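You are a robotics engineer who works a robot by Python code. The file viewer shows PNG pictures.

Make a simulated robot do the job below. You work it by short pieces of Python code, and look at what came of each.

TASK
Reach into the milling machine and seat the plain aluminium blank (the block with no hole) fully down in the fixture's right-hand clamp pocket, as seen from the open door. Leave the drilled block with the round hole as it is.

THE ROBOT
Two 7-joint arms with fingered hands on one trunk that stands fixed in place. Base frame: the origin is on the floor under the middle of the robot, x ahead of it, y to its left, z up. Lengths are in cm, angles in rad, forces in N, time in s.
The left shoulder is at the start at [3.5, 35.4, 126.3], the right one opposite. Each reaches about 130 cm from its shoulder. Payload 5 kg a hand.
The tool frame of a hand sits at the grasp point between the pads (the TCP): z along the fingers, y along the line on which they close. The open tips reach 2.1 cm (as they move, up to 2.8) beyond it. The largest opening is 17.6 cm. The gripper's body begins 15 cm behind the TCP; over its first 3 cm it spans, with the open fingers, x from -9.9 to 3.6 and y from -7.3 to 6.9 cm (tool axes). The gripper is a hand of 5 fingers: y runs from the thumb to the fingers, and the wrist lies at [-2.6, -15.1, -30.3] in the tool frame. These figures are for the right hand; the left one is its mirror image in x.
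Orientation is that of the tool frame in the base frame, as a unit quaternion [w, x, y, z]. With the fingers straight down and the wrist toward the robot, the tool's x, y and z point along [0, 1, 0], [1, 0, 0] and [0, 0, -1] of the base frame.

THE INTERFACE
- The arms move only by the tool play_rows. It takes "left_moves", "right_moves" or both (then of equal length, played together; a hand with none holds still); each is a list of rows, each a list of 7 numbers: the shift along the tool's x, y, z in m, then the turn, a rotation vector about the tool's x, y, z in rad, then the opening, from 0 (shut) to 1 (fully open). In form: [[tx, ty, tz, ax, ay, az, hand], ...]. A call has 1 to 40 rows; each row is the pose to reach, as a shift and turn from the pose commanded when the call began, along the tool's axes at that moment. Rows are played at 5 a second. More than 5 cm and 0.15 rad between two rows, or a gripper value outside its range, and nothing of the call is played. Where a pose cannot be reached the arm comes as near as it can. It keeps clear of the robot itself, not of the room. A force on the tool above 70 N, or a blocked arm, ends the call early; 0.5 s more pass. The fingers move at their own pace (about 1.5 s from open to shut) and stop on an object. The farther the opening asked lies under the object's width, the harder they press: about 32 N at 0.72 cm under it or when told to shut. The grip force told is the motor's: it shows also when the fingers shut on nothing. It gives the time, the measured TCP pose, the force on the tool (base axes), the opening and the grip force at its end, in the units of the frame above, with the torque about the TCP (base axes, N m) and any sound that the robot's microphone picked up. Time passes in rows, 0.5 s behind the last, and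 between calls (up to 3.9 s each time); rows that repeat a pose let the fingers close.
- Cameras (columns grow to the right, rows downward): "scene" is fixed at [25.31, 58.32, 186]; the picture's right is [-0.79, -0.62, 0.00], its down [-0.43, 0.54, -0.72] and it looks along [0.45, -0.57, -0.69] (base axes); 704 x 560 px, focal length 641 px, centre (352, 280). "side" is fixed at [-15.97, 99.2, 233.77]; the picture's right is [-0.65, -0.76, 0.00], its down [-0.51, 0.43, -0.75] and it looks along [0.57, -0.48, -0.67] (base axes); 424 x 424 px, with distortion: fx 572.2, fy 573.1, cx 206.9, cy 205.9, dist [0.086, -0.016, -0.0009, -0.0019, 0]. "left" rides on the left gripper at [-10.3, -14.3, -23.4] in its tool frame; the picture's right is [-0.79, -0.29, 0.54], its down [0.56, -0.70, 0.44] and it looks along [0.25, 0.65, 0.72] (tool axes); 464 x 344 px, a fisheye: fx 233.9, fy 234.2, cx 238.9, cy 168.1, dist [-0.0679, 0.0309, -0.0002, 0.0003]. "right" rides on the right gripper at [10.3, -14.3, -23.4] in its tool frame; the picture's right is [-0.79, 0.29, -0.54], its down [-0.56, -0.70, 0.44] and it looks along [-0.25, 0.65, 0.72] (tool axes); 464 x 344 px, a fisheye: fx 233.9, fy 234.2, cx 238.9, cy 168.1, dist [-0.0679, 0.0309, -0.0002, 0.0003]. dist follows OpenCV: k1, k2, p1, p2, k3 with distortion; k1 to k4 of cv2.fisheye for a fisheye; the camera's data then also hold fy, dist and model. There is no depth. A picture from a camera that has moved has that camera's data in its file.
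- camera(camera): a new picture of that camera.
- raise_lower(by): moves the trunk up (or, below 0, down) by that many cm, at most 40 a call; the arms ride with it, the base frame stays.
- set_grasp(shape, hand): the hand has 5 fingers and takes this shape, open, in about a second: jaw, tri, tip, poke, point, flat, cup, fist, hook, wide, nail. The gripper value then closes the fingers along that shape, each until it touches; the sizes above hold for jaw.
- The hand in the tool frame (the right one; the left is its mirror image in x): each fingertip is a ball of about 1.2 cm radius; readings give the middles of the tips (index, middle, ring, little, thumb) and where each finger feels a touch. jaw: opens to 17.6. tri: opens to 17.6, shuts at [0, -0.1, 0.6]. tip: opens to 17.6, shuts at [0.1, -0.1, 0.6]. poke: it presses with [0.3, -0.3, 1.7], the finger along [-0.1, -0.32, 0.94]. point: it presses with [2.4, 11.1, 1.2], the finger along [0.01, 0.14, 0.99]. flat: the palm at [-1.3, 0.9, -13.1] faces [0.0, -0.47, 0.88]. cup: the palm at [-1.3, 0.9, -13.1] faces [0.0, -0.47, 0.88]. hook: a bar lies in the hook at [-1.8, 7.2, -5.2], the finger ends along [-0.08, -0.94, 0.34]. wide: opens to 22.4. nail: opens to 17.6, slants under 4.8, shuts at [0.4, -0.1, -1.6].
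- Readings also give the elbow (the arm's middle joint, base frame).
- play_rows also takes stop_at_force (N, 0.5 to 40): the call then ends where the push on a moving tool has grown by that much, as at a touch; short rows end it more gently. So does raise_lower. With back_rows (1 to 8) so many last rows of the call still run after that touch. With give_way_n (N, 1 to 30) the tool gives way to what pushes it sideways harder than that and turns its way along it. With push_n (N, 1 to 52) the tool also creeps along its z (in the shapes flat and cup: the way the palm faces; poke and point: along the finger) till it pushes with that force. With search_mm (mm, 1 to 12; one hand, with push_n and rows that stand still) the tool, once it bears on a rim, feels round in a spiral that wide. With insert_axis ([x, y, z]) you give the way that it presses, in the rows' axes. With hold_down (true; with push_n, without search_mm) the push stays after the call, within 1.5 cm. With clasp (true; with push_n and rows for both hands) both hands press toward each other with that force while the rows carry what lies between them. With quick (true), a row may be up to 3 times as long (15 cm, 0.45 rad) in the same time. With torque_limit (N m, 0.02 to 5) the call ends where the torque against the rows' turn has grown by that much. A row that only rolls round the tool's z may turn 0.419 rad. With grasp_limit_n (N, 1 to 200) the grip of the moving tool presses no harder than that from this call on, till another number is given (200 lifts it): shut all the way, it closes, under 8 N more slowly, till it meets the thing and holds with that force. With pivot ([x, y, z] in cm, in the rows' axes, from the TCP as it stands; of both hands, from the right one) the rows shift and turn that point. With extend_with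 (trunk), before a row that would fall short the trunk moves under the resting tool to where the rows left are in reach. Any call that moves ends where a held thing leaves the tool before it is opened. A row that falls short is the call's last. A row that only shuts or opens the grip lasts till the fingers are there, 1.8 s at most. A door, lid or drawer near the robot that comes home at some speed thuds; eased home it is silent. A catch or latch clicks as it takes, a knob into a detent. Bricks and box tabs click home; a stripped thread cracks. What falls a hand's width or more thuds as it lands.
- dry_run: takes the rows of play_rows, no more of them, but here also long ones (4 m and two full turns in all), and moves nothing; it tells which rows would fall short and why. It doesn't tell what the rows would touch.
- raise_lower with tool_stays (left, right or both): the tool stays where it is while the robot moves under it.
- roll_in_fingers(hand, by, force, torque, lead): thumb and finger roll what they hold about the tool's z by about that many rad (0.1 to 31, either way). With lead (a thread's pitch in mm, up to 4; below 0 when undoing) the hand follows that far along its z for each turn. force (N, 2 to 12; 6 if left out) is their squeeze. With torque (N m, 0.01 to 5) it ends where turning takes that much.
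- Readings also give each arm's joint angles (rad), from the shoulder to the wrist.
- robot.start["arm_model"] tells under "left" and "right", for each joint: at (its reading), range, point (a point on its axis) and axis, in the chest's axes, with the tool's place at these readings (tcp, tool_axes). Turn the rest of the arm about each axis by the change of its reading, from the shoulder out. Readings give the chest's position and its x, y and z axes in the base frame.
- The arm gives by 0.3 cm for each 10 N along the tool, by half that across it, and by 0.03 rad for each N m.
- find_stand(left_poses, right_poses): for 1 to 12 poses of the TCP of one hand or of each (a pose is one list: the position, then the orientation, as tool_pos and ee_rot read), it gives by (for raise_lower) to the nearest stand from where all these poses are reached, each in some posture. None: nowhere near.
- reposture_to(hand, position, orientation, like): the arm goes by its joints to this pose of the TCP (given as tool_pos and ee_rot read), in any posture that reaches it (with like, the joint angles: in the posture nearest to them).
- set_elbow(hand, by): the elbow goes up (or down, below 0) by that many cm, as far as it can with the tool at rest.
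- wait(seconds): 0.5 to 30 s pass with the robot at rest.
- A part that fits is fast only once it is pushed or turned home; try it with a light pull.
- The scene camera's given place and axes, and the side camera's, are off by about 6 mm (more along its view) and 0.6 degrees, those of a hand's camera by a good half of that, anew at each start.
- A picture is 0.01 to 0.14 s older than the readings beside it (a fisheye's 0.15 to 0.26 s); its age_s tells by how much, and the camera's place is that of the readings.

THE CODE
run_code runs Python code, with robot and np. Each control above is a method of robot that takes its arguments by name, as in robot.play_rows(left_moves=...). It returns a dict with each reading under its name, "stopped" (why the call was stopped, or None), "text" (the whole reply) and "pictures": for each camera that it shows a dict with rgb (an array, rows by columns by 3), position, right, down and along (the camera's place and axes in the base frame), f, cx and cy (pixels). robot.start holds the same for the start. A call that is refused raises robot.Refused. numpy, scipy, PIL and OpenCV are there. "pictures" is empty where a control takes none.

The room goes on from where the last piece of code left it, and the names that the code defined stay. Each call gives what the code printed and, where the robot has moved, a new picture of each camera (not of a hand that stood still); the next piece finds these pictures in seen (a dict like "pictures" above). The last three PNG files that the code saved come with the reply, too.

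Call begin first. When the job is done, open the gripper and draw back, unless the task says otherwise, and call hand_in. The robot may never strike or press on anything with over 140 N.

Request:
begin()

```text
The code runs in /workdir/runs/start0.
time_s: 0.0
left_tool_pos: [53.01, 39.82, 130.47]
left_ee_rot: [-0.001, 0.707, 0.707, 0.001]
left_force: [-0.3, -0.9, -0.4]
left_ft_torque: [-0.02, 0.01, 0.01]
left_finger_gap: 17.59
left_grasp_force: 0.0
left_shape: jaw
left_fingertips: [[-1.04, 10.02, 0.65], [1.91, 10.0, 0.73], [4.85, 10.17, 0.02], [7.52, 9.83, -3.19], [-0.05, -10.13, 0.4]]
left_joint angles: [0.068, 2.105, 0.681, 2.253, 1.878, -1.281, 0.972]
left_elbow: [6.23, 77.02, 153.63]
right_tool_pos: [39.58, -26.17, 125.75]
right_ee_rot: [0.001, 0.708, 0.707, 0.0]
right_force: [0.8, -0.5, -0.1]
right_ft_torque: [0.01, 0.02, 0.0]
right_finger_gap: 17.56
right_grasp_force: 0.0
right_shape: jaw
right_fingertips: [[1.05, 10.01, 0.63], [-1.94, 9.94, 0.63], [-4.85, 10.11, 0.07], [-7.53, 9.81, -3.21], [0.08, -10.05, 0.37]]
right_joint angles: [1.988, 0.819, -0.862, 2.531, -1.279, 2.016, -1.436]
right_elbow: [36.75, -70.08, 141.15]
trunk travel left (down, up): [-42.2, 37.9]
chest position: [3.34, 0.01, 126.33]
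chest axes: [[0.9973, -0.0001, -0.0734], [0.0001, 1.0, -0.0001], [0.0734, 0.0001, 0.9973]]
at 0 s; pictures: scene, right, left, side
```

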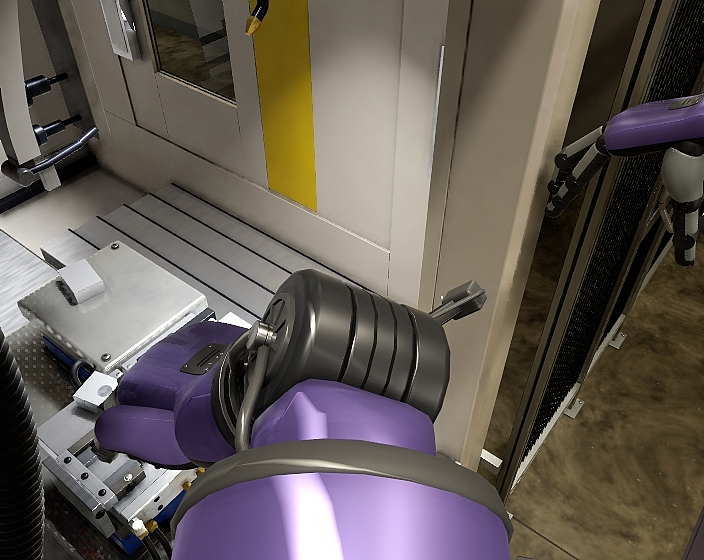

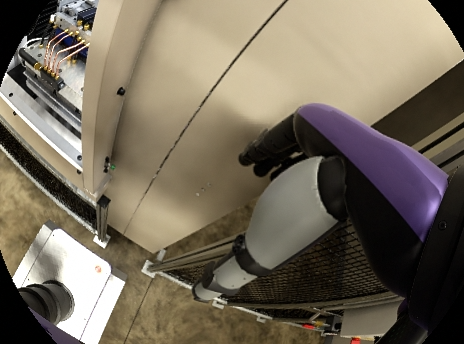

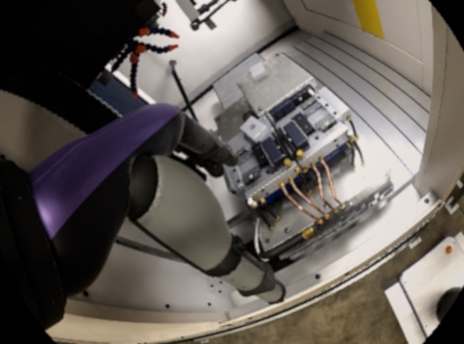

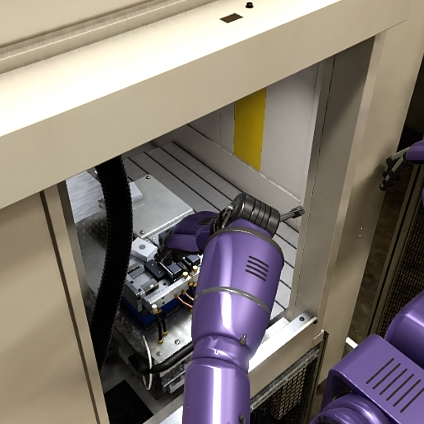

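```python
import cv2, os
from PIL import Image
print(robot.start.keys())
P=robot.start['pictures']
for k,v in P.items():
    print(k,{a:(b if a!='rgb' else b.shape) for a,b in v.items()})
print(robot.start['arm_model'])
def crop(pic,box,s,name):
    im=Image.fromarray(pic['rgb']).crop(box); im=im.resize((im.width*s,im.height*s),Image.BICUBIC); im.save(name)
crop(P['scene'],(0,220,280,560),3,'a.png')
crop(P['left'],(190,30,400,260),4,'b.png')
crop(P['side'],(80,150,240,370),4,'c.png')
```

```text
dict_keys(['stopped', 'text', 'time_s', 'left_tool_pos', 'left_ee_rot', 'left_force', 'left_ft_torque', 'left_finger_gap', 'left_grasp_force', 'left_shape', 'left_fingertips', 'left_joint angles', 'left_elbow', 'right_tool_pos', 'right_ee_rot', 'right_force', 'right_ft_torque', 'right_finger_gap', 'right_grasp_force', 'right_shape', 'right_fingertips', 'right_joint angles', 'right_elbow', 'trunk travel left (down, up)', 'chest position', 'chest axes', 'pictures', 'arm_model'])
scene {'position': array([ 25.31,  58.32, 186.  ]), 'right': array([-0.7863, -0.6179,  0.    ]), 'down': array([-0.428 ,  0.5447, -0.7212]), 'along': array([ 0.4456, -0.5671, -0.6927]), 'f': 641.1, 'cx': 352.0, 'cy': 280.0, 'age_s': 0.016, 'rgb': (560, 704, 3)}
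right {'position': array([ 25.27, -15.64, 149.19]), 'right': array([ 0.2862, -0.7903,  0.5418]), 'down': array([-0.7034, -0.5572, -0.4412]), 'along': array([ 0.6506, -0.2548, -0.7154]), 'f': 233.9, 'cx': 238.9, 'cy': 168.1, 'fy': 234.2, 'dist': array([-0.0679,  0.0309, -0.0002,  0.0003]), 'model': 'fisheye', 'age_s': 0.217, 'rgb': (344, 464, 3)}
left {'position': array([ 38.73,  29.58, 154.07]), 'right': array([-0.2879, -0.7898, -0.5417]), 'down': array([-0.7024,  0.5586, -0.4412]), 'along': array([ 0.651 ,  0.2534, -0.7155]), 'f': 233.9, 'cx': 238.9, 'cy': 168.1, 'fy': 234.2, 'dist': array([-0.0679,  0.0309, -0.0002,  0.0003]), 'model': 'fisheye', 'age_s': 0.211, 'rgb': (344, 464, 3)}
side {'position': array([-15.97,  99.2 , 233.77]), 'right': array([-0.6452, -0.764 ,  0.    ]), 'down': array([-0.5094,  0.4302, -0.7452]), 'along': array([ 0.5694, -0.4808, -0.6668]), 'f': 572.2, 'cx': 206.9, 'cy': 205.9, 'fy': 573.1, 'dist': array([ 0.086 , -0.016 , -0.0009, -0.0019,  0.    ]), 'model': 'radial', 'age_s': 0.031, 'rgb': (424, 424, 3)}
{'left': {'at': [0.06859, 2.10522, 0.68085, 2.25305, 1.87728, -1.28142, 0.97197], 'range': [[-1.15192, 2.96706], [-0.40143, 2.56563], [-2.56563, 2.56563], [0.03491, 2.51327], [-2.86234, 2.86234], [-2.00713, 2.00713], [-3.00197, 3.00197]], 'point': [[0.21, 26.83, -0.04], [0.21, 35.4, -0.04], [-0.42, 48.29, 7.56], [0.79, 77.18, 27.52], [11.1, 67.22, 32.56], [29.68, 42.43, 37.23], [33.36, 42.43, 33.14]], 'axis': [[0.0, -1.0, -0.0001], [0.9966, 0.0, 0.0828], [0.0422, -0.8605, -0.5076], [0.6826, 0.3958, -0.6143], [-0.5929, 0.7914, -0.1488], [-0.6133, -0.5635, -0.5535], [-0.6694, -0.0012, 0.7429]], 'slides': [False, False, False, False, False, False, False], 'tcp': [47.34, 39.84, 8.39], 'tool_axes': [[-0.0006, 1.0, 0.001], [0.9962, 0.0005, 0.0875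], [0.0875, 0.0011, -0.9962]]}, 'right': {'at': [1.98863, 0.81821, -0.86149, 2.53125, -1.27985, 2.01638, -1.43641], 'range': [[-1.15192, 2.96706], [-0.40143, 2.56563], [-2.56563, 2.56563], [0.03491, 2.51327], [-2.86234, 2.86234], [-2.00713, 2.00713], [-3.00197, 3.00197]], 'point': [[0.21, -26.85, -0.04], [0.21, -35.42, -0.04], [9.51, -46.35, 4.24], [32.04, -69.95, 17.26], [28.49, -56.73, 23.85], [16.69, -28.67, 31.29], [20.37, -28.69, 27.2]], 'axis': [[0.0, -1.0, -0.0001], [0.4187, 0.0001, -0.9081], [0.6208, -0.7299, 0.2861], [-0.7494, -0.4452, 0.4901], [-0.3766, 0.8954, 0.2375], [-0.7367, -0.1341, -0.6628], [0.6691, -0.0028, -0.7431]], 'slides': [False, False, False, False, False, False, False], 'tcp': [34.35, -26.14, 2.45], 'tool_axes': [[0.0018, 1.0, -0.0022], [0.9962, -0.0016, 0.0872], [0.0872, -0.0023, -0.9962]]}}
at 0 s; pictures: a.png, b.png, c.png
```

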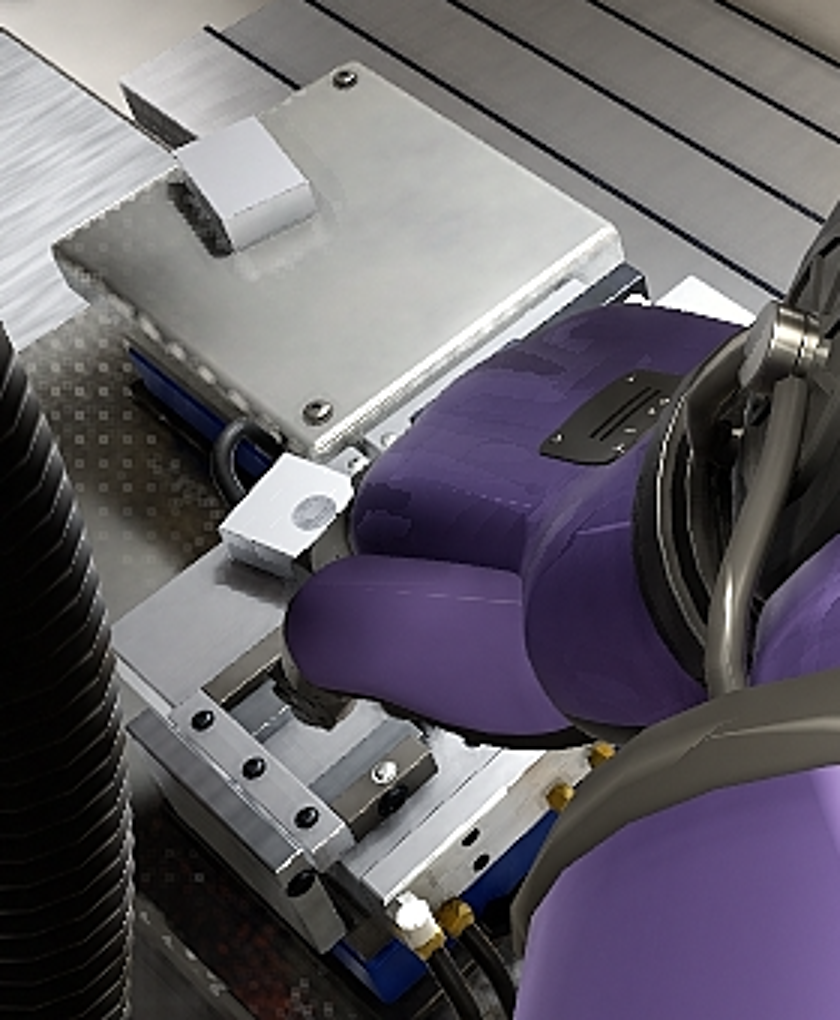

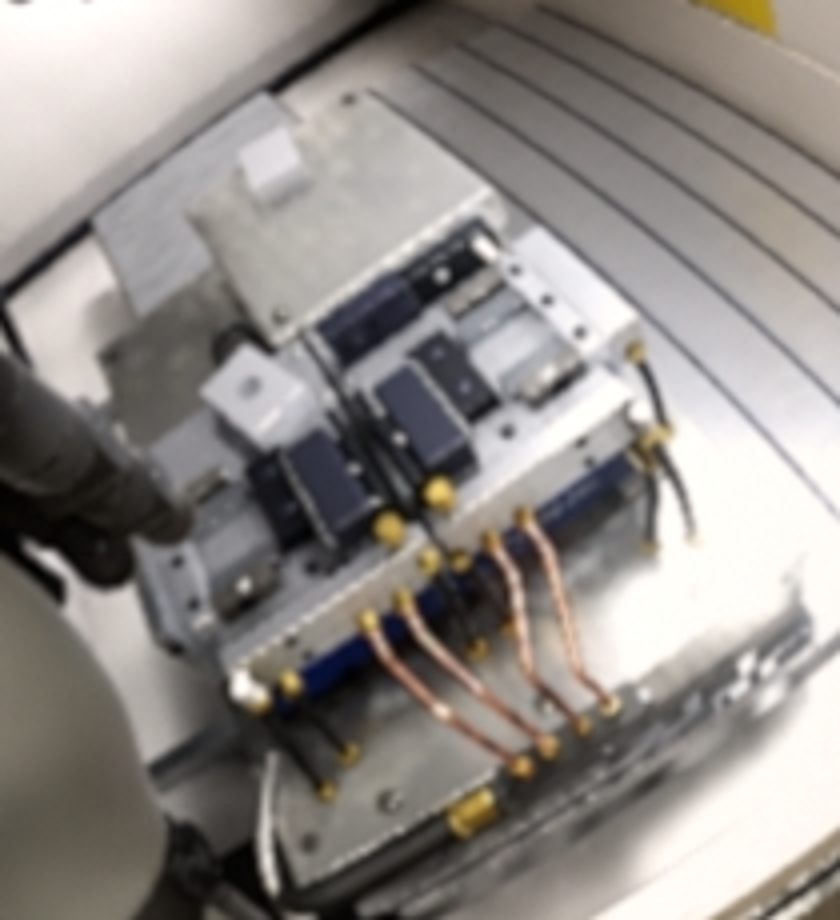

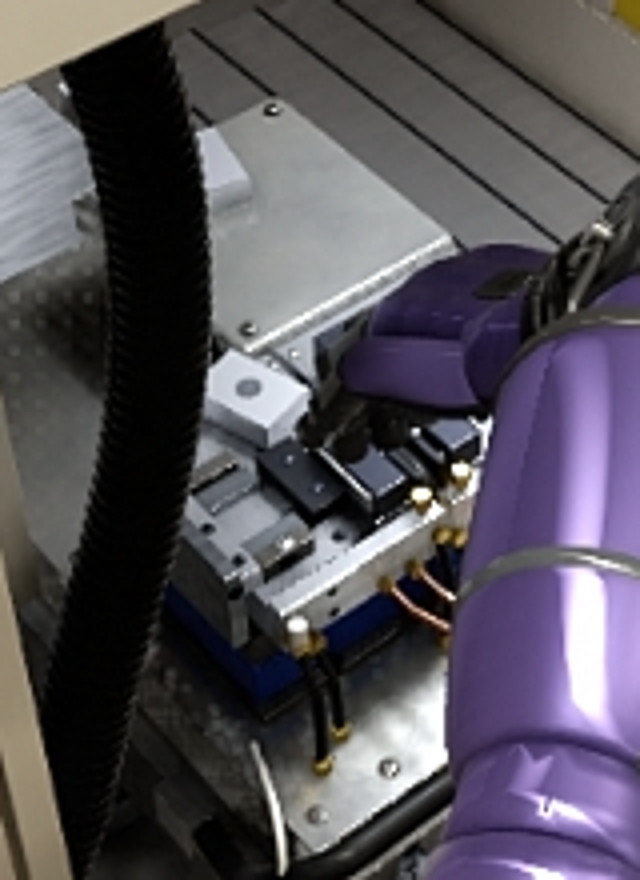

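```python
from scipy.spatial.transform import Rotation as Rot
def ray(pic,u,v):
    fx=pic['f']; fy=pic.get('fy',fx)
    K=np.array([[fx,0,pic['cx']],[0,fy,pic['cy']],[0,0,1.]])
    p=np.array([[[u,v]]],float)
    m=pic.get('model')
    if m=='fisheye': x,y=cv2.fisheye.undistortPoints(p,K,np.array(pic['dist'],float))[0,0]
    elif m=='radial': x,y=cv2.undistortPoints(p,K,np.array(pic['dist'],float))[0,0]
    else: x,y=(u-pic['cx'])/fx,(v-pic['cy'])/fy
    d=x*np.array(pic['right'])+y*np.array(pic['down'])+np.array(pic['along'])
    return np.array(pic['position'],float),d/np.linalg.norm(d)
def proj(pic,X):
    X=np.atleast_2d(np.array(X,float))-pic['position']
    c=np.stack([X@pic['right'],X@pic['down'],X@pic['along']],1)
    fx=pic['f']; fy=pic.get('fy',fx)
    K=np.array([[fx,0,pic['cx']],[0,fy,pic['cy']],[0,0,1.]])
    m=pic.get('model')
    if m=='fisheye':
        r=np.hypot(c[:,0],c[:,1]); th=np.arctan2(r,c[:,2]); k=pic['dist']
        td=th*(1+k[0]*th**2+k[1]*th**4+k[2]*th**6+k[3]*th**8)
        return np.stack([fx*td*c[:,0]/r+pic['cx'],fy*td*c[:,1]/r+pic['cy']],1)
    if m=='radial': return cv2.projectPoints(c,np.zeros(3),np.zeros(3),K,np.array(pic['dist'],float))[0][:,0]
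    return np.stack([fx*c[:,0]/c[:,2]+pic['cx'],fy*c[:,1]/c[:,2]+pic['cy']],1)
def tri(*obs):
    A=np.zeros((3,3));b=np.zeros(3);rs=[]
    for pic,u,v in obs:
        o,d=ray(pic,u,v);M=np.eye(3)-np.outer(d,d);A+=M;b+=M@o;rs.append((o,M))
    X=np.linalg.solve(A,b)
    return X.round(2),[round(float(np.linalg.norm(M@(X-o))),2) for o,M in rs]
def onz(pic,u,v,z):
    o,d=ray(pic,u,v);return (o+d*(z-o[2])/d[2]).round(2)
S=lambda x,y:(P['scene'],x/3-.5,220+y/3-.5)
L=lambda x,y:(P['left'],190+x/4-.5,30+y/4-.5)
D=lambda x,y:(P['side'],80+x/4-.5,150+y/4-.5)
print('screw far',tri(S(344,77),L(349,99),D(272,109)))
print('screw near',tri(S(317,411),L(281,316),D(248,329)))
print('hole',tri(S(314,512),L(251,386),D(248,387)))
print('blank top',tri(S(243,167),L(270,158)))
print('left pocket pin',tri(S(384,771),L(245,583),D(288,544)))
print('white',tri(S(411,911),L(243,685),D(298,626)))
for z in (98,100,102,104): print(z,onz(*L(510,345),z))
```

```text
screw far (array([116.03,  14.54, 108.45]), [0.31, 0.45, 0.24])
screw near (array([ 94.99,  32.06, 108.52]), [0.24, 0.29, 0.18])
hole (array([ 88.39,  36.58, 110.24]), [0.29, 0.33, 0.17])
blank top (array([110.12,  24.61, 111.73]), [0.28, 0.28])
left pocket pin (array([ 74.63,  43.06, 109.64]), [0.11, 0.16, 0.16])
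white (array([ 69.28,  46.2 , 108.29]), [0.17, 0.1, 0.17])
98 [88.7  18.25 98.  ]
100 [ 86.92  18.66 100.  ]
102 [ 85.14  19.06 102.  ]
104 [ 83.36  19.46 104.  ]
at 0 s; pictures: none, as the robot has not moved
```

```python
c=[onz(*S(*p),111.7) for p in [(175,152),(255,117),(311,183),(229,220)]]
print(c,[np.linalg.norm(c[i]-c[i-1]) for i in range(4)])
for z in (108,108.5,109): print(onz(*S(233,253),z),onz(*S(316,213),z))
print('plate',[onz(*S(*p),108.4) for p in [(52,248),(352,60),(618,228),(315,445)]])
print('drilled',[onz(*S(*p),110.2) for p in [(220,527),(284,452),(349,476),(293,558)]])
print('right',[onz(*L(*p),108.5) for p in [(638,412),(543,378),(510,345),(475,295),(581,331),(514,270),(548,300)]])
print('left',[onz(*S(*p),109.5) for p in [(203,719),(254,768),(307,818),(384,771)]])
Image.fromarray(P['scene']['rgb']).resize((1408,1120),Image.BICUBIC).save('a.png')
Image.fromarray(P['left']['rgb']).resize((1392,1032),Image.BICUBIC).save('b.png')
Image.fromarray(P['side']['rgb']).resize((1272,1272),Image.BICUBIC).save('c.png')
```

```text
[array([113.92,  26.5 , 111.7 ]), array([112.89,  21.92, 111.7 ]), array([105.74,  23.29, 111.7 ]), array([106.82,  27.85, 111.7 ])] [np.float64(7.227205545714065), np.float64(4.694390269246901), np.float64(7.280068680994711), np.float64(4.6861498055439945)]
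[108.43  27.75 108.  ] [107.43  22.9  108.  ]
[107.9   27.95 108.5 ] [106.9   23.12 108.5 ]
[107.37  28.15 109.  ] [106.38  23.35 109.  ]
plate [array([116.34,  33.97, 108.4 ]), array([116.57,  13.37, 108.4 ]), array([ 92.51,  13.22, 108.4 ]), array([ 93.01,  33.42, 108.4 ])]
drilled [array([ 90.86,  39.87, 110.2 ]), array([ 92.28,  35.22, 110.2 ]), array([ 88.52,  34.15, 110.2 ]), array([ 86.61,  38.79, 110.2 ])]
right [array([ 69.26,  17.07, 108.5 ]), array([ 75.51,  20.21, 108.5 ]), array([ 79.34,  20.37, 108.5 ]), array([ 84.98,  19.75, 108.5 ]), array([ 76.82,  16.12, 108.5 ]), array([ 84.79,  16.36, 108.5 ]), array([ 80.65,  16.21, 108.5 ])]
left [array([ 83.08,  46.31, 109.5 ]), array([ 79.26,  46.35, 109.5 ]), array([ 75.48,  46.35, 109.5 ]), array([ 74.69,  42.93, 109.5 ])]
at 0 s; pictures: a.png, b.png, c.png
```

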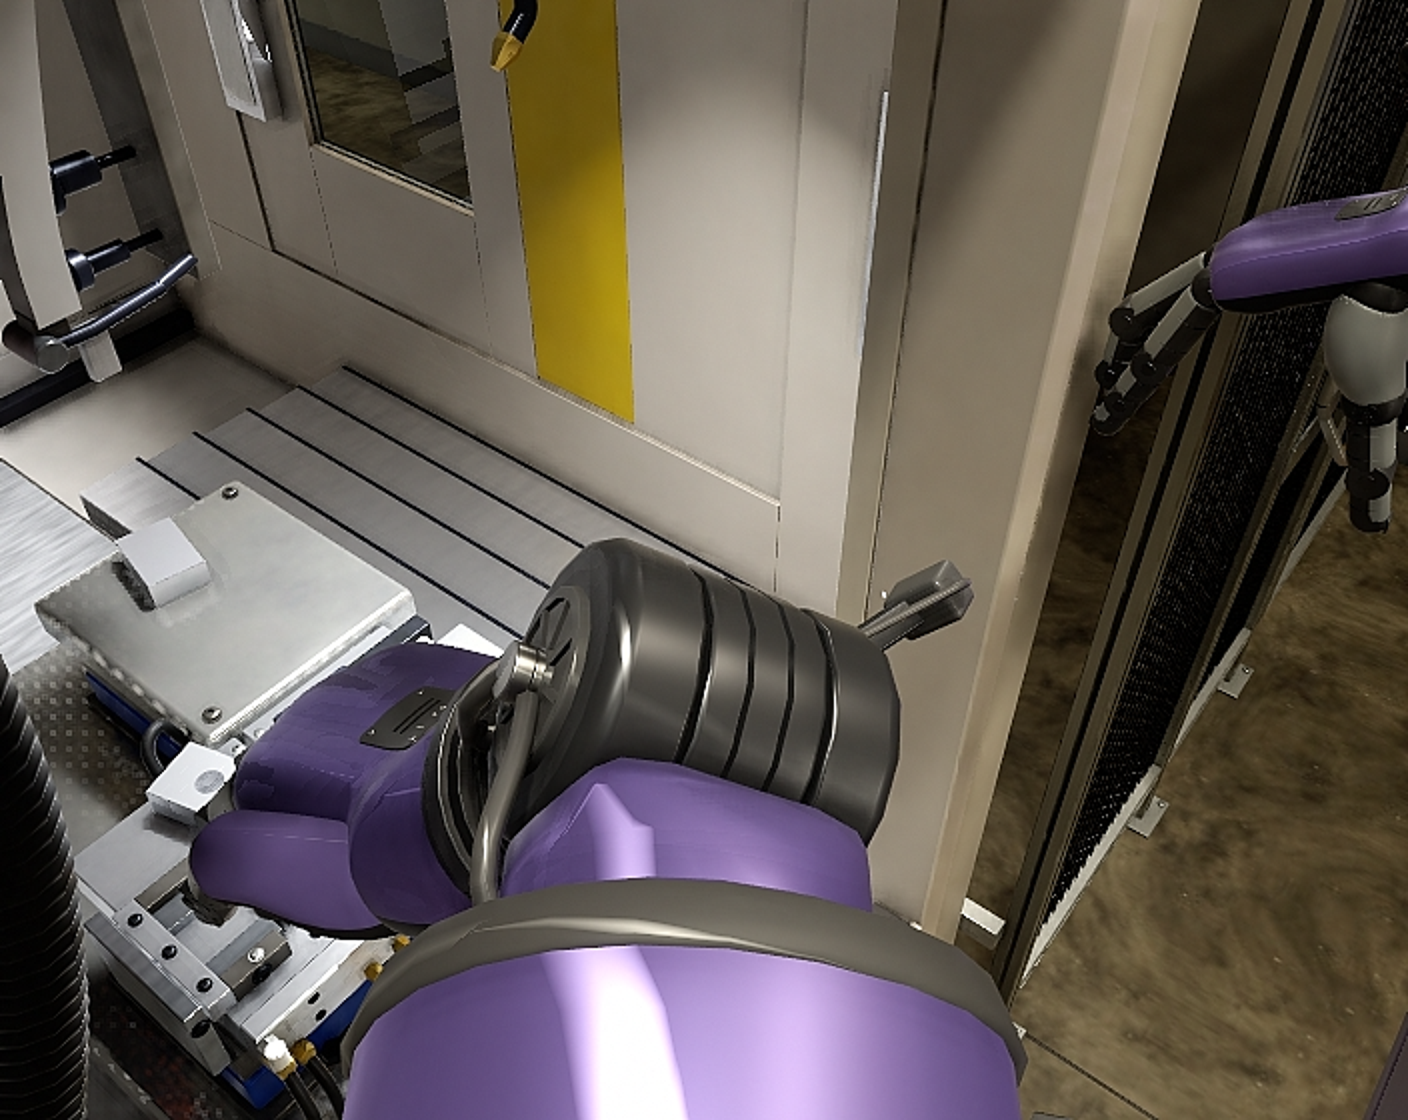

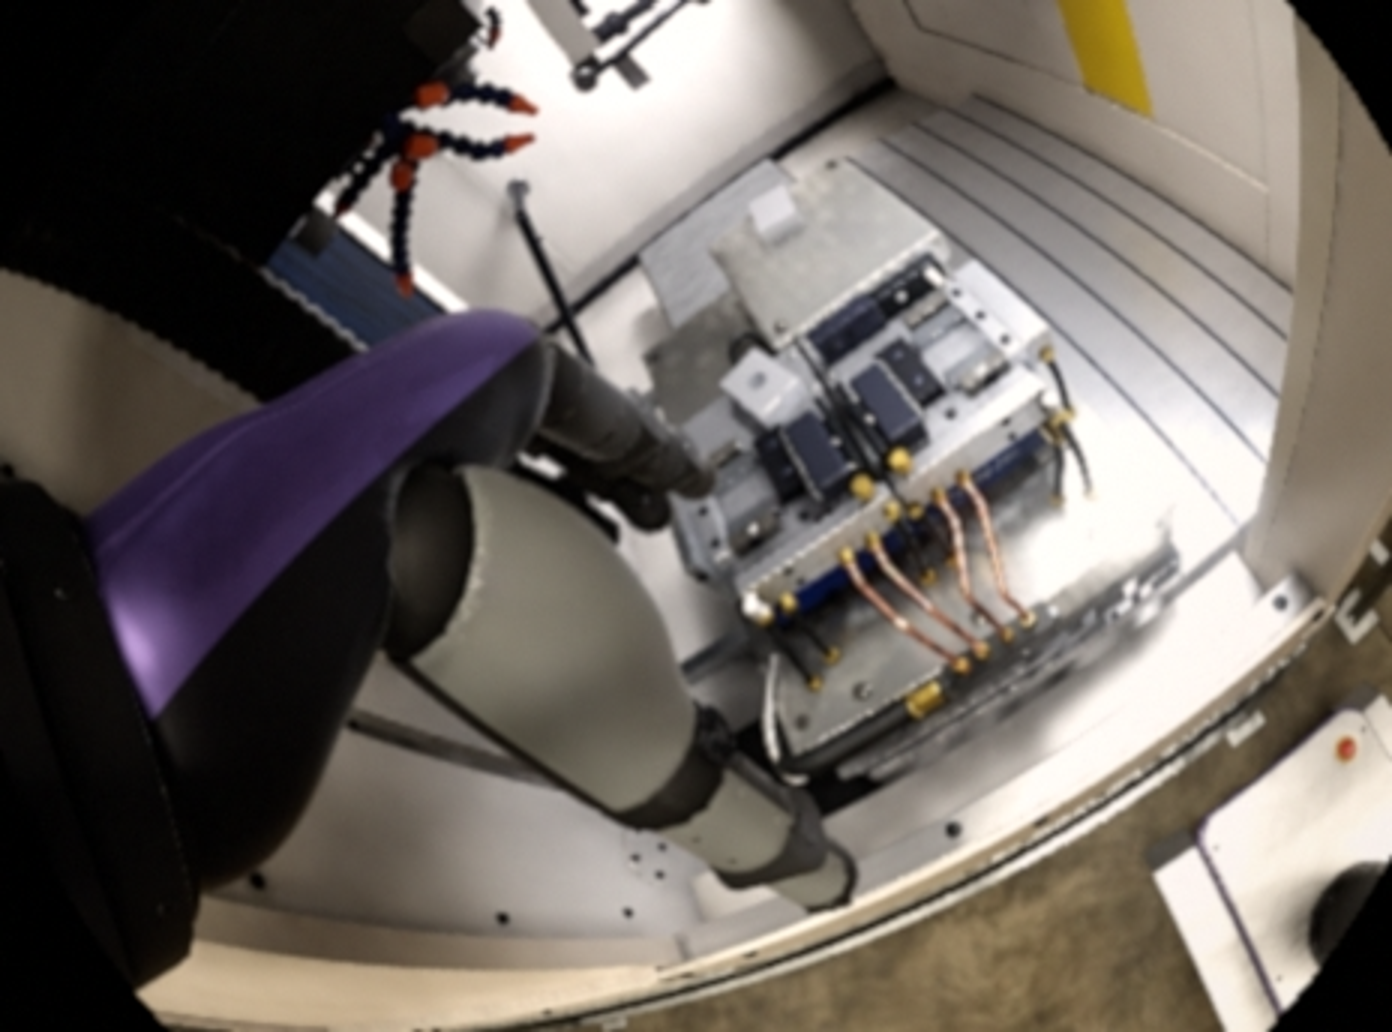

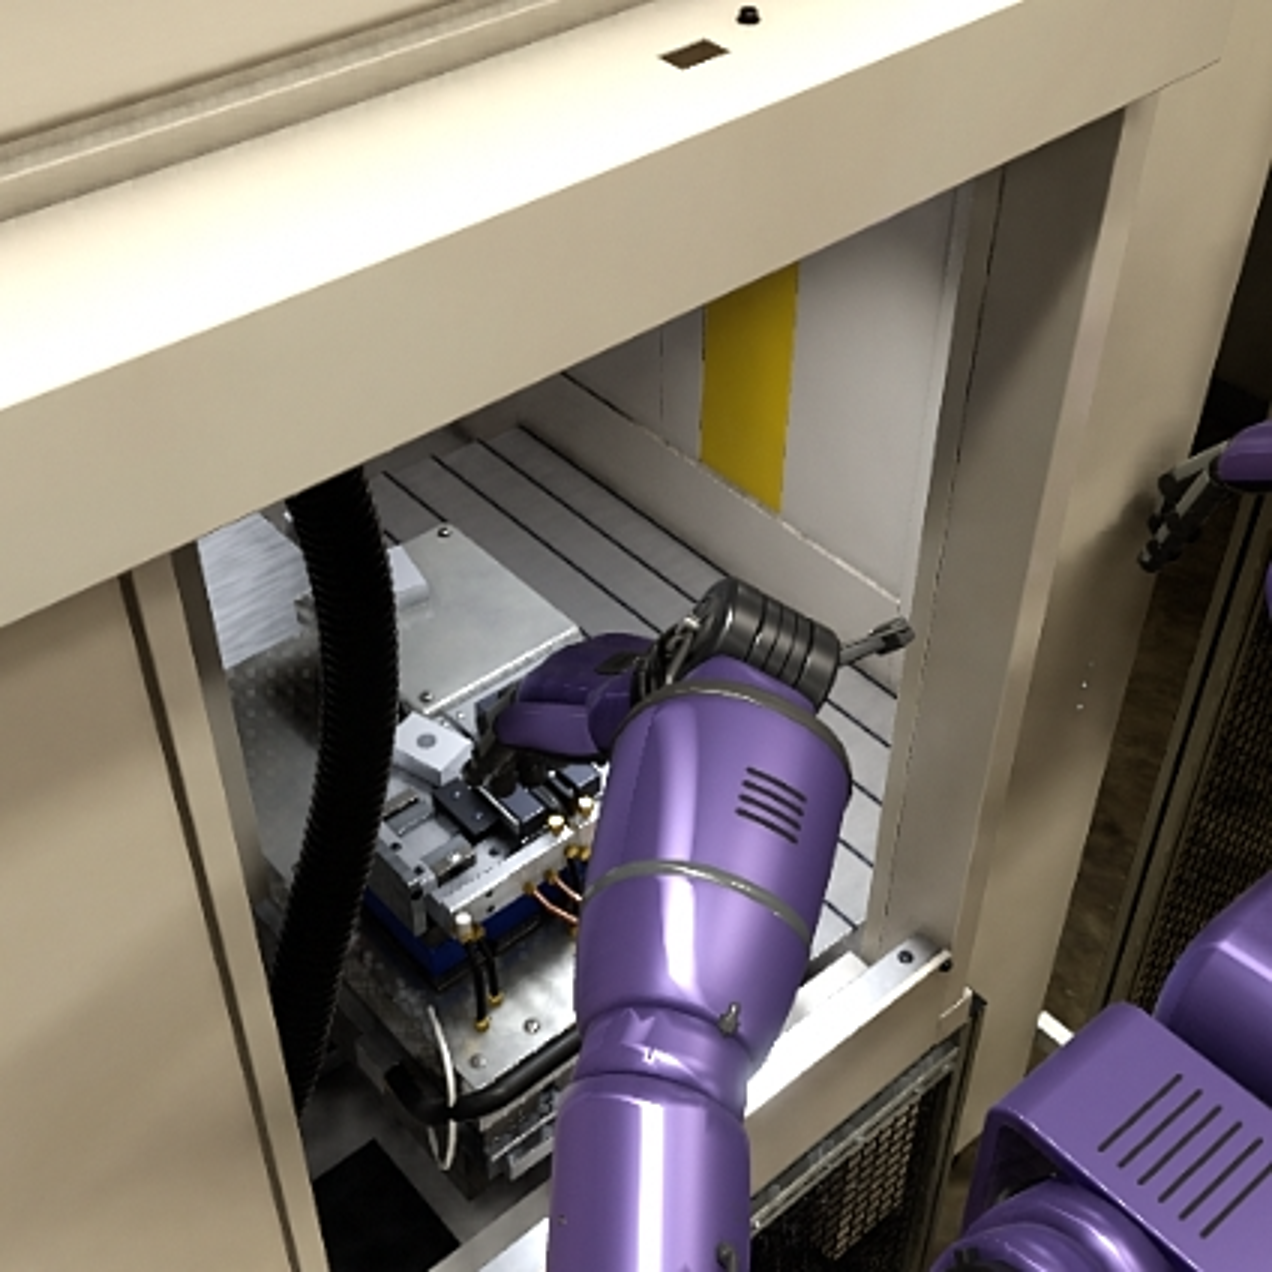

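```python
S2=lambda x,y:(P['scene'],x/2-.5,y/2-.5)
L3=lambda x,y:(P['left'],x/3-.5,y/3-.5)
D3=lambda x,y:(P['side'],x/3-.5,y/3-.5)
print('bolt',tri(D3(905,958),L3(1281,602)),tri(D3(905,958),(P['right'],80,156)))
print('yellow corner',tri(S2(634,423),D3(778,513),L3(1150,115)))
def onx(pic,u,v,x):
    o,d=ray(pic,u,v);return (o+d*(x-o[0])/d[0]).round(1)
for x in (36,40,44,48):
    print(x,'ledge',onx(*D3(195,545),x),onx(*D3(325,1270),x),'l2',onx(*D3(120,575),x),'lintel',onx(*D3(1125,108),x),onx(*D3(0,627),x),'rjamb',onx(*D3(950,950),x))
# hose: scene edge and left cam
for p in [(20,700),(60,850),(80,1000)]:
    print([onx(*S2(*p),x) for x in (45,55,65)])
for p in [(330,480),(355,620),(345,800),(300,1000)]:
    print('D',[onx(*D3(*p),x) for x in (45,55,65)])
for p in [(535,107),(535,140),(405,293),(430,93),(480,40)]:
    print('nozzle',[onx(*L3(*p),x) for x in (65,80,95)])
print('ynozzle',[onx(*S2(500,68),x) for x in (50,65,80,95)])
q=[0,.7071,.7071,0]
print(robot.find_stand(left_poses=[[110,25,111]+q,[80,20,111]+q,[110,25,120]+q]))
```

```text
bolt (array([48.34,  6.19, 89.4 ]), [0.42, 0.42]) (array([48.43,  7.15, 90.42]), [0.27, 0.27])
yellow corner (array([103.65, -28.46,  96.5 ]), [0.53, 0.32, 0.64])
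36 ledge [ 36.   77.7 189.8] [ 36.   79.  133.4] l2 [ 36.  81. 190.] lintel [ 36.   18.3 190. ] [ 36.   85.8 190.1] rjamb [ 36.   18.3 113.3]
40 ledge [ 40.   76.1 186.4] [ 40.   77.5 125.6] l2 [ 40.   79.5 186.6] lintel [ 40.   12.1 186.6] [ 40.   84.8 186.8] rjamb [ 40.   12.1 104. ]
44 ledge [ 44.   74.4 183.1] [ 44.   75.9 117.9] l2 [ 44.   78.1 183.3] lintel [ 44.    5.9 183.2] [ 44.   83.8 183.4] rjamb [44.   5.8 94.7]
48 ledge [ 48.   72.8 179.7] [ 48.   74.4 110.2] l2 [ 48.   76.7 179.9] lintel [ 48.   -0.3 179.9] [ 48.   82.7 180. ] rjamb [48.  -0.4 85.5]
[array([ 45. ,  54. , 167.5]), array([ 55. ,  51.9, 158.1]), array([ 65. ,  49.7, 148.7])]
[array([ 45. ,  54.8, 163.4]), array([ 55. ,  53. , 151.9]), array([ 65. ,  51.2, 140.4])]
[array([ 45. ,  56. , 158.9]), array([ 55. ,  54.9, 145.1]), array([ 65. ,  53.7, 131.3])]
D [array([ 45. ,  66.5, 182.4]), array([ 55. ,  61.1, 174. ]), array([ 65. ,  55.8, 165.5])]
D [array([ 45. ,  66.2, 173. ]), array([ 55. ,  60.8, 163. ]), array([ 65. ,  55.4, 153.1])]
D [array([ 45. ,  68.4, 160.5]), array([ 55. ,  63.4, 148.5]), array([ 65. ,  58.3, 136.5])]
D [array([ 45. ,  73.4, 146.1]), array([ 55. ,  69.2, 131.7]), array([ 65. ,  65. , 117.3])]
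nozzle [array([ 65. ,  32.2, 148.7]), array([ 80. ,  33.7, 145.6]), array([ 95. ,  35.2, 142.5])]
nozzle [array([ 65. ,  33.1, 147.6]), array([ 80. ,  35.1, 144. ]), array([ 95. ,  37.1, 140.3])]
nozzle [array([ 65. ,  41.3, 146.7]), array([ 80. ,  47.9, 142.6]), array([ 95. ,  54.6, 138.4])]
nozzle [array([ 65. ,  34.5, 152. ]), array([ 80. ,  37.3, 150.8]), array([ 95. ,  40.1, 149.6])]
nozzle [array([ 65. ,  31.9, 152.2]), array([ 80. ,  33.2, 151.1]), array([ 95. ,  34.5, 150. ])]
ynozzle [array([ 50. ,  35.6, 172.1]), array([ 65. ,  21.8, 163.6]), array([ 80. ,   8. , 155.1]), array([ 95. ,  -5.9, 146.7])]
{'stopped': None, 'text': 'by: None', 'by': None, 'pictures': {}}
at 0 s; pictures: scene, side
```

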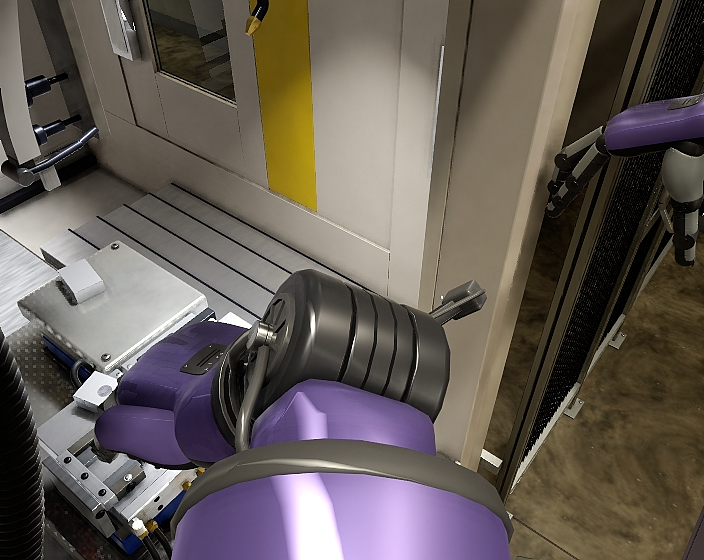

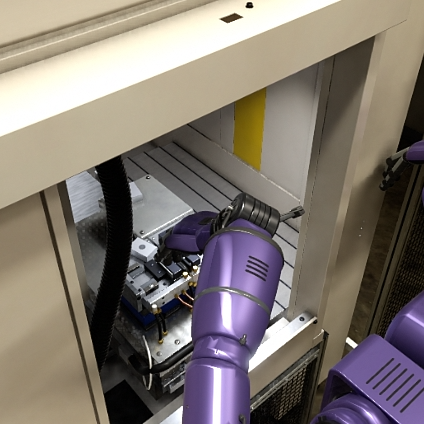

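```python
R0=np.array([[0,1,0],[1,0,0],[0,0,-1.]]).T
def ori(yaw=0,pitch=0,roll=0):
    # pitch>0: fingers lean forward (away from the wrist); yaw about base z
    return Rot.from_euler('z',yaw,degrees=True).as_matrix()@Rot.from_euler('y',-pitch,degrees=True).as_matrix()@Rot.from_euler('x',roll,degrees=True).as_matrix()@R0
def quat(R):
    x,y,z,w=Rot.from_matrix(R).as_quat();return [w,x,y,z]
def mat(q): return Rot.from_quat([q[1],q[2],q[3],q[0]]).as_matrix()
for pos in ([110,25,111],[110,25,116],[80,20,111]):
  for yaw,pitch in [(0,0),(-11,0),(-11,10),(-11,20),(-11,30),(79,0),(-101,0)]:
    print(pos,yaw,pitch,robot.find_stand(left_poses=[pos+quat(ori(yaw,pitch))])['text'])
```

```text
[110, 25, 111] 0 0 by: None
[110, 25, 111] -11 0 by: None
[110, 25, 111] -11 10 by: 0.0
[110, 25, 111] -11 20 by: 0.0
[110, 25, 111] -11 30 by: 0.0
[110, 25, 111] 79 0 by: None
[110, 25, 111] -101 0 by: None
[110, 25, 116] 0 0 by: None
[110, 25, 116] -11 0 by: None
[110, 25, 116] -11 10 by: 0.0
[110, 25, 116] -11 20 by: 0.0
[110, 25, 116] -11 30 by: 0.0
[110, 25, 116] 79 0 by: None
[110, 25, 116] -101 0 by: None
[80, 20, 111] 0 0 by: 0.0
[80, 20, 111] -11 0 by: 0.0
[80, 20, 111] -11 10 by: 0.0
[80, 20, 111] -11 20 by: 0.0
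[80, 20, 111] -11 30 by: 0.0
[80, 20, 111] 79 0 by: 0.0
[80, 20, 111] -101 0 by: 0.0
at 0 s; pictures: scene, side
```

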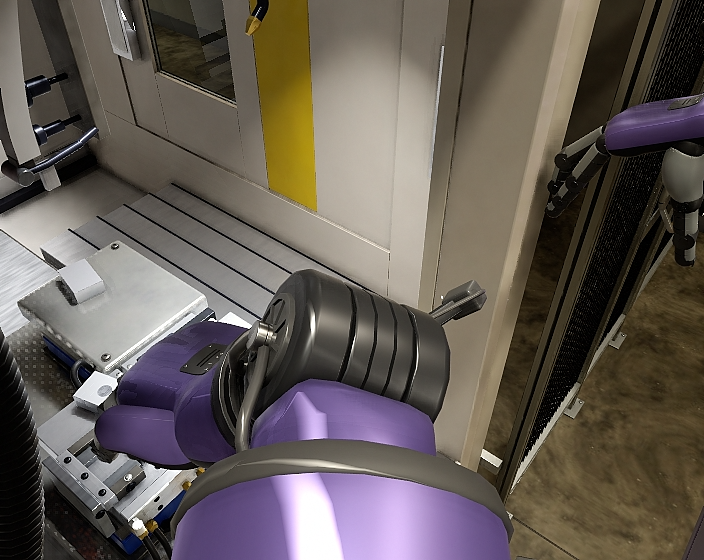

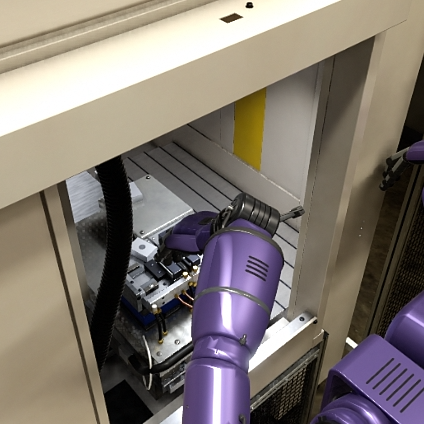

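```python
last=robot.start
def rows_to(pos,R,g,step=2.5,rstep=0.08,frm=None,hold=0):
    p0=np.array(last['left_tool_pos']) if frm is None else frm[0]
    Ra=mat(last['left_ee_rot']) if frm is None else frm[1]
    d=Ra.T@(np.array(pos,float)-p0); rv=Rot.from_matrix(Ra.T@R).as_rotvec()
    n=int(max(1,np.ceil(np.linalg.norm(d)/step),np.ceil(np.linalg.norm(rv)/rstep)))
    rows=[[*(d*(i/n)/100),*(rv*(i/n)),g] for i in range(1,n+1)]
    return [[float(x) for x in r] for r in rows+[rows[-1]]*hold]
def show(r):
    print({k.replace('left_',''):r[k] for k in ['stopped','left_tool_pos','left_ee_rot','left_force','left_ft_torque','left_finger_gap','left_grasp_force','left_elbow','left_joint angles','chest position']})
    for l in r['text'].split('\n'):
        if not (l.startswith(('left_','right_','time_s','trunk travel','chest')) ) or 'touch' in l: print('  >',l)
def go(pos,R,g,step=2.5,rstep=0.08,hold=0,**kw):
    global last
    last=robot.play_rows(left_moves=rows_to(pos,R,g,step,rstep,hold=hold),**kw); show(last); return last
def snap(c): return robot.camera(camera=c)['pictures'][c]
print(robot.dry_run(left_moves=rows_to([62,28,126],ori(),1))['text'])
go([62,28,126],ori(),1)
V1=snap('left')
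Image.fromarray(V1['rgb']).resize((1392,1032),Image.BICUBIC).save('a.png')
```

```text
every row is in reach
left fingertips at the last pose, as now bent (base frame): [[71.8, 27.0, 125.5], [71.8, 30.0, 125.4], [71.9, 32.9, 126.1], [71.6, 35.6, 129.3], [51.7, 28.1, 125.7]]
{'stopped': None, 'tool_pos': [61.82, 27.94, 126.03], 'ee_rot': [-0.001, 0.707, 0.707, 0.001], 'force': [-0.6, 0.4, -0.2], 'ft_torque': [0.02, -0.04, -0.01], 'finger_gap': 17.59, 'grasp_force': 0.2, 'elbow': [17.35, 67.57, 162.0], 'joint angles': [-0.241, 2.391, 0.813, 2.168, 1.787, -1.087, 1.194], 'chest position': [3.25, -0.13, 126.29]}
  > left joints allow a turn about the tool's z of: [2.793, -1.047]
at 3 s; pictures: scene, left, side, a.png
```

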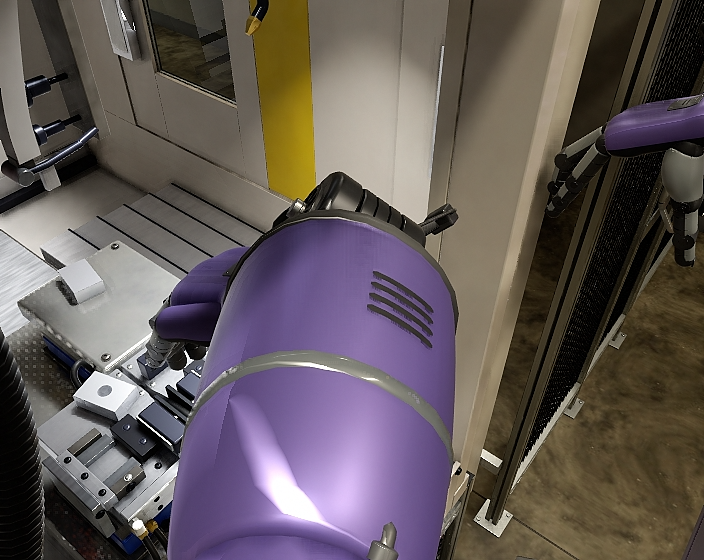

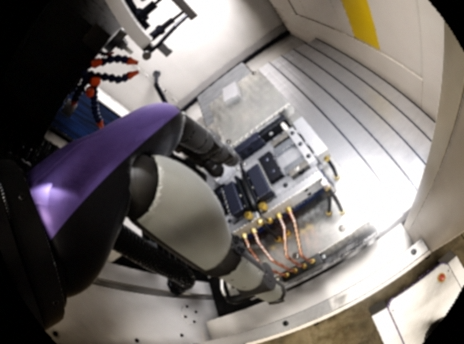

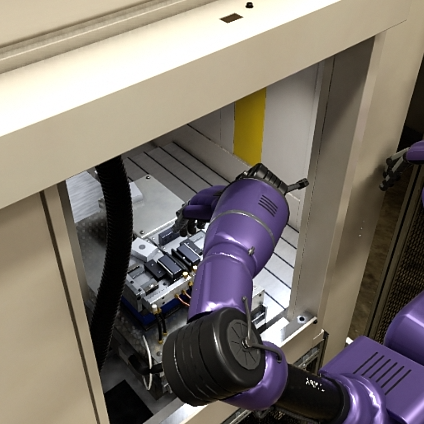

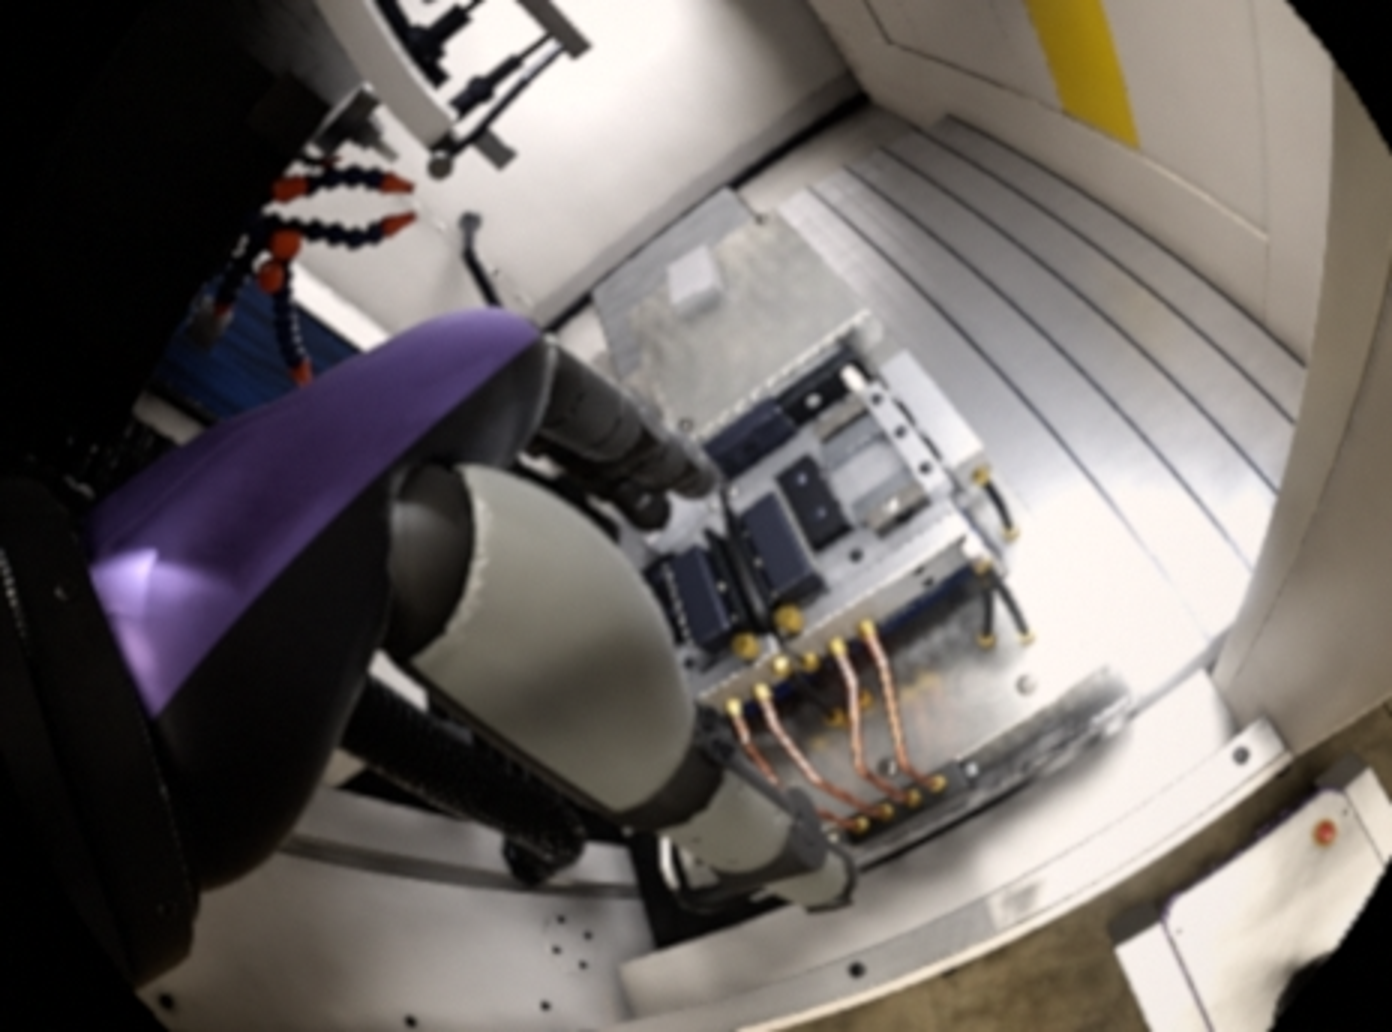

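```python
A3=lambda x,y:(V1,x/3-.5,y/3-.5)
for n,a,b in [('n1',(535,107),(413,187)),('n2',(535,140),(413,217)),('n3',(405,293),(304,380)),('v1',(430,93),(288,188)),('v2',(420,145),(286,243)),('v3',(402,177),(272,276)),('arm',(585,74),(440,163)),('rod',(517,190),(470,222))]:
    print(n,tri(L3(*a),A3(*b)))
print('arm',tri(L3(585,74),A3(440,163),S2(50,352)))
print('rpin',tri(L(543,378),A3(889,512)),'screws',tri(L(581,331),A3(925,467)),tri(L(548,300),A3(900,431)),tri(L(514,270),A3(877,398)))
S1=seen['scene']
crop(S1,(30,360,210,540),6,'a.png')
crop(V1,(230,100,350,220),8,'b.png')
im=(255*(V1['rgb']/255.)**0.4).astype(np.uint8);Image.fromarray(im).resize((1392,1032),Image.BICUBIC).save('c.png')
```

```text
n1 (array([110.07,  36.73, 139.35]), [0.08, 0.08])
n2 (array([110.21,  39.06, 136.84]), [0.28, 0.28])
n3 (array([112.84,  62.47, 133.58]), [0.18, 0.18])
v1 (array([104.  ,  41.84, 148.88]), [0.01, 0.01])
v2 (array([104.53,  46.17, 145.76]), [0.02, 0.02])
v3 (array([104.67,  49.67, 144.81]), [0.09, 0.09])
arm (array([ 99.  ,  30.6 , 141.04]), [0.1, 0.1])
rod (array([210.02,  64.63, 105.16]), [0.17, 0.17])
arm (array([ 98.44,  30.78, 140.84]), [0.46, 0.34, 0.77])
rpin (array([ 74.29,  20.5 , 109.97]), [0.03, 0.03]) screws (array([ 75.26,  16.7 , 110.44]), [0.04, 0.04]) (array([ 79.35,  16.67, 110.03]), [0.08, 0.08]) (array([ 83.84,  16.63, 109.44]), [0.01, 0.01])
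at 3 s; pictures: a.png, b.png, c.png
```

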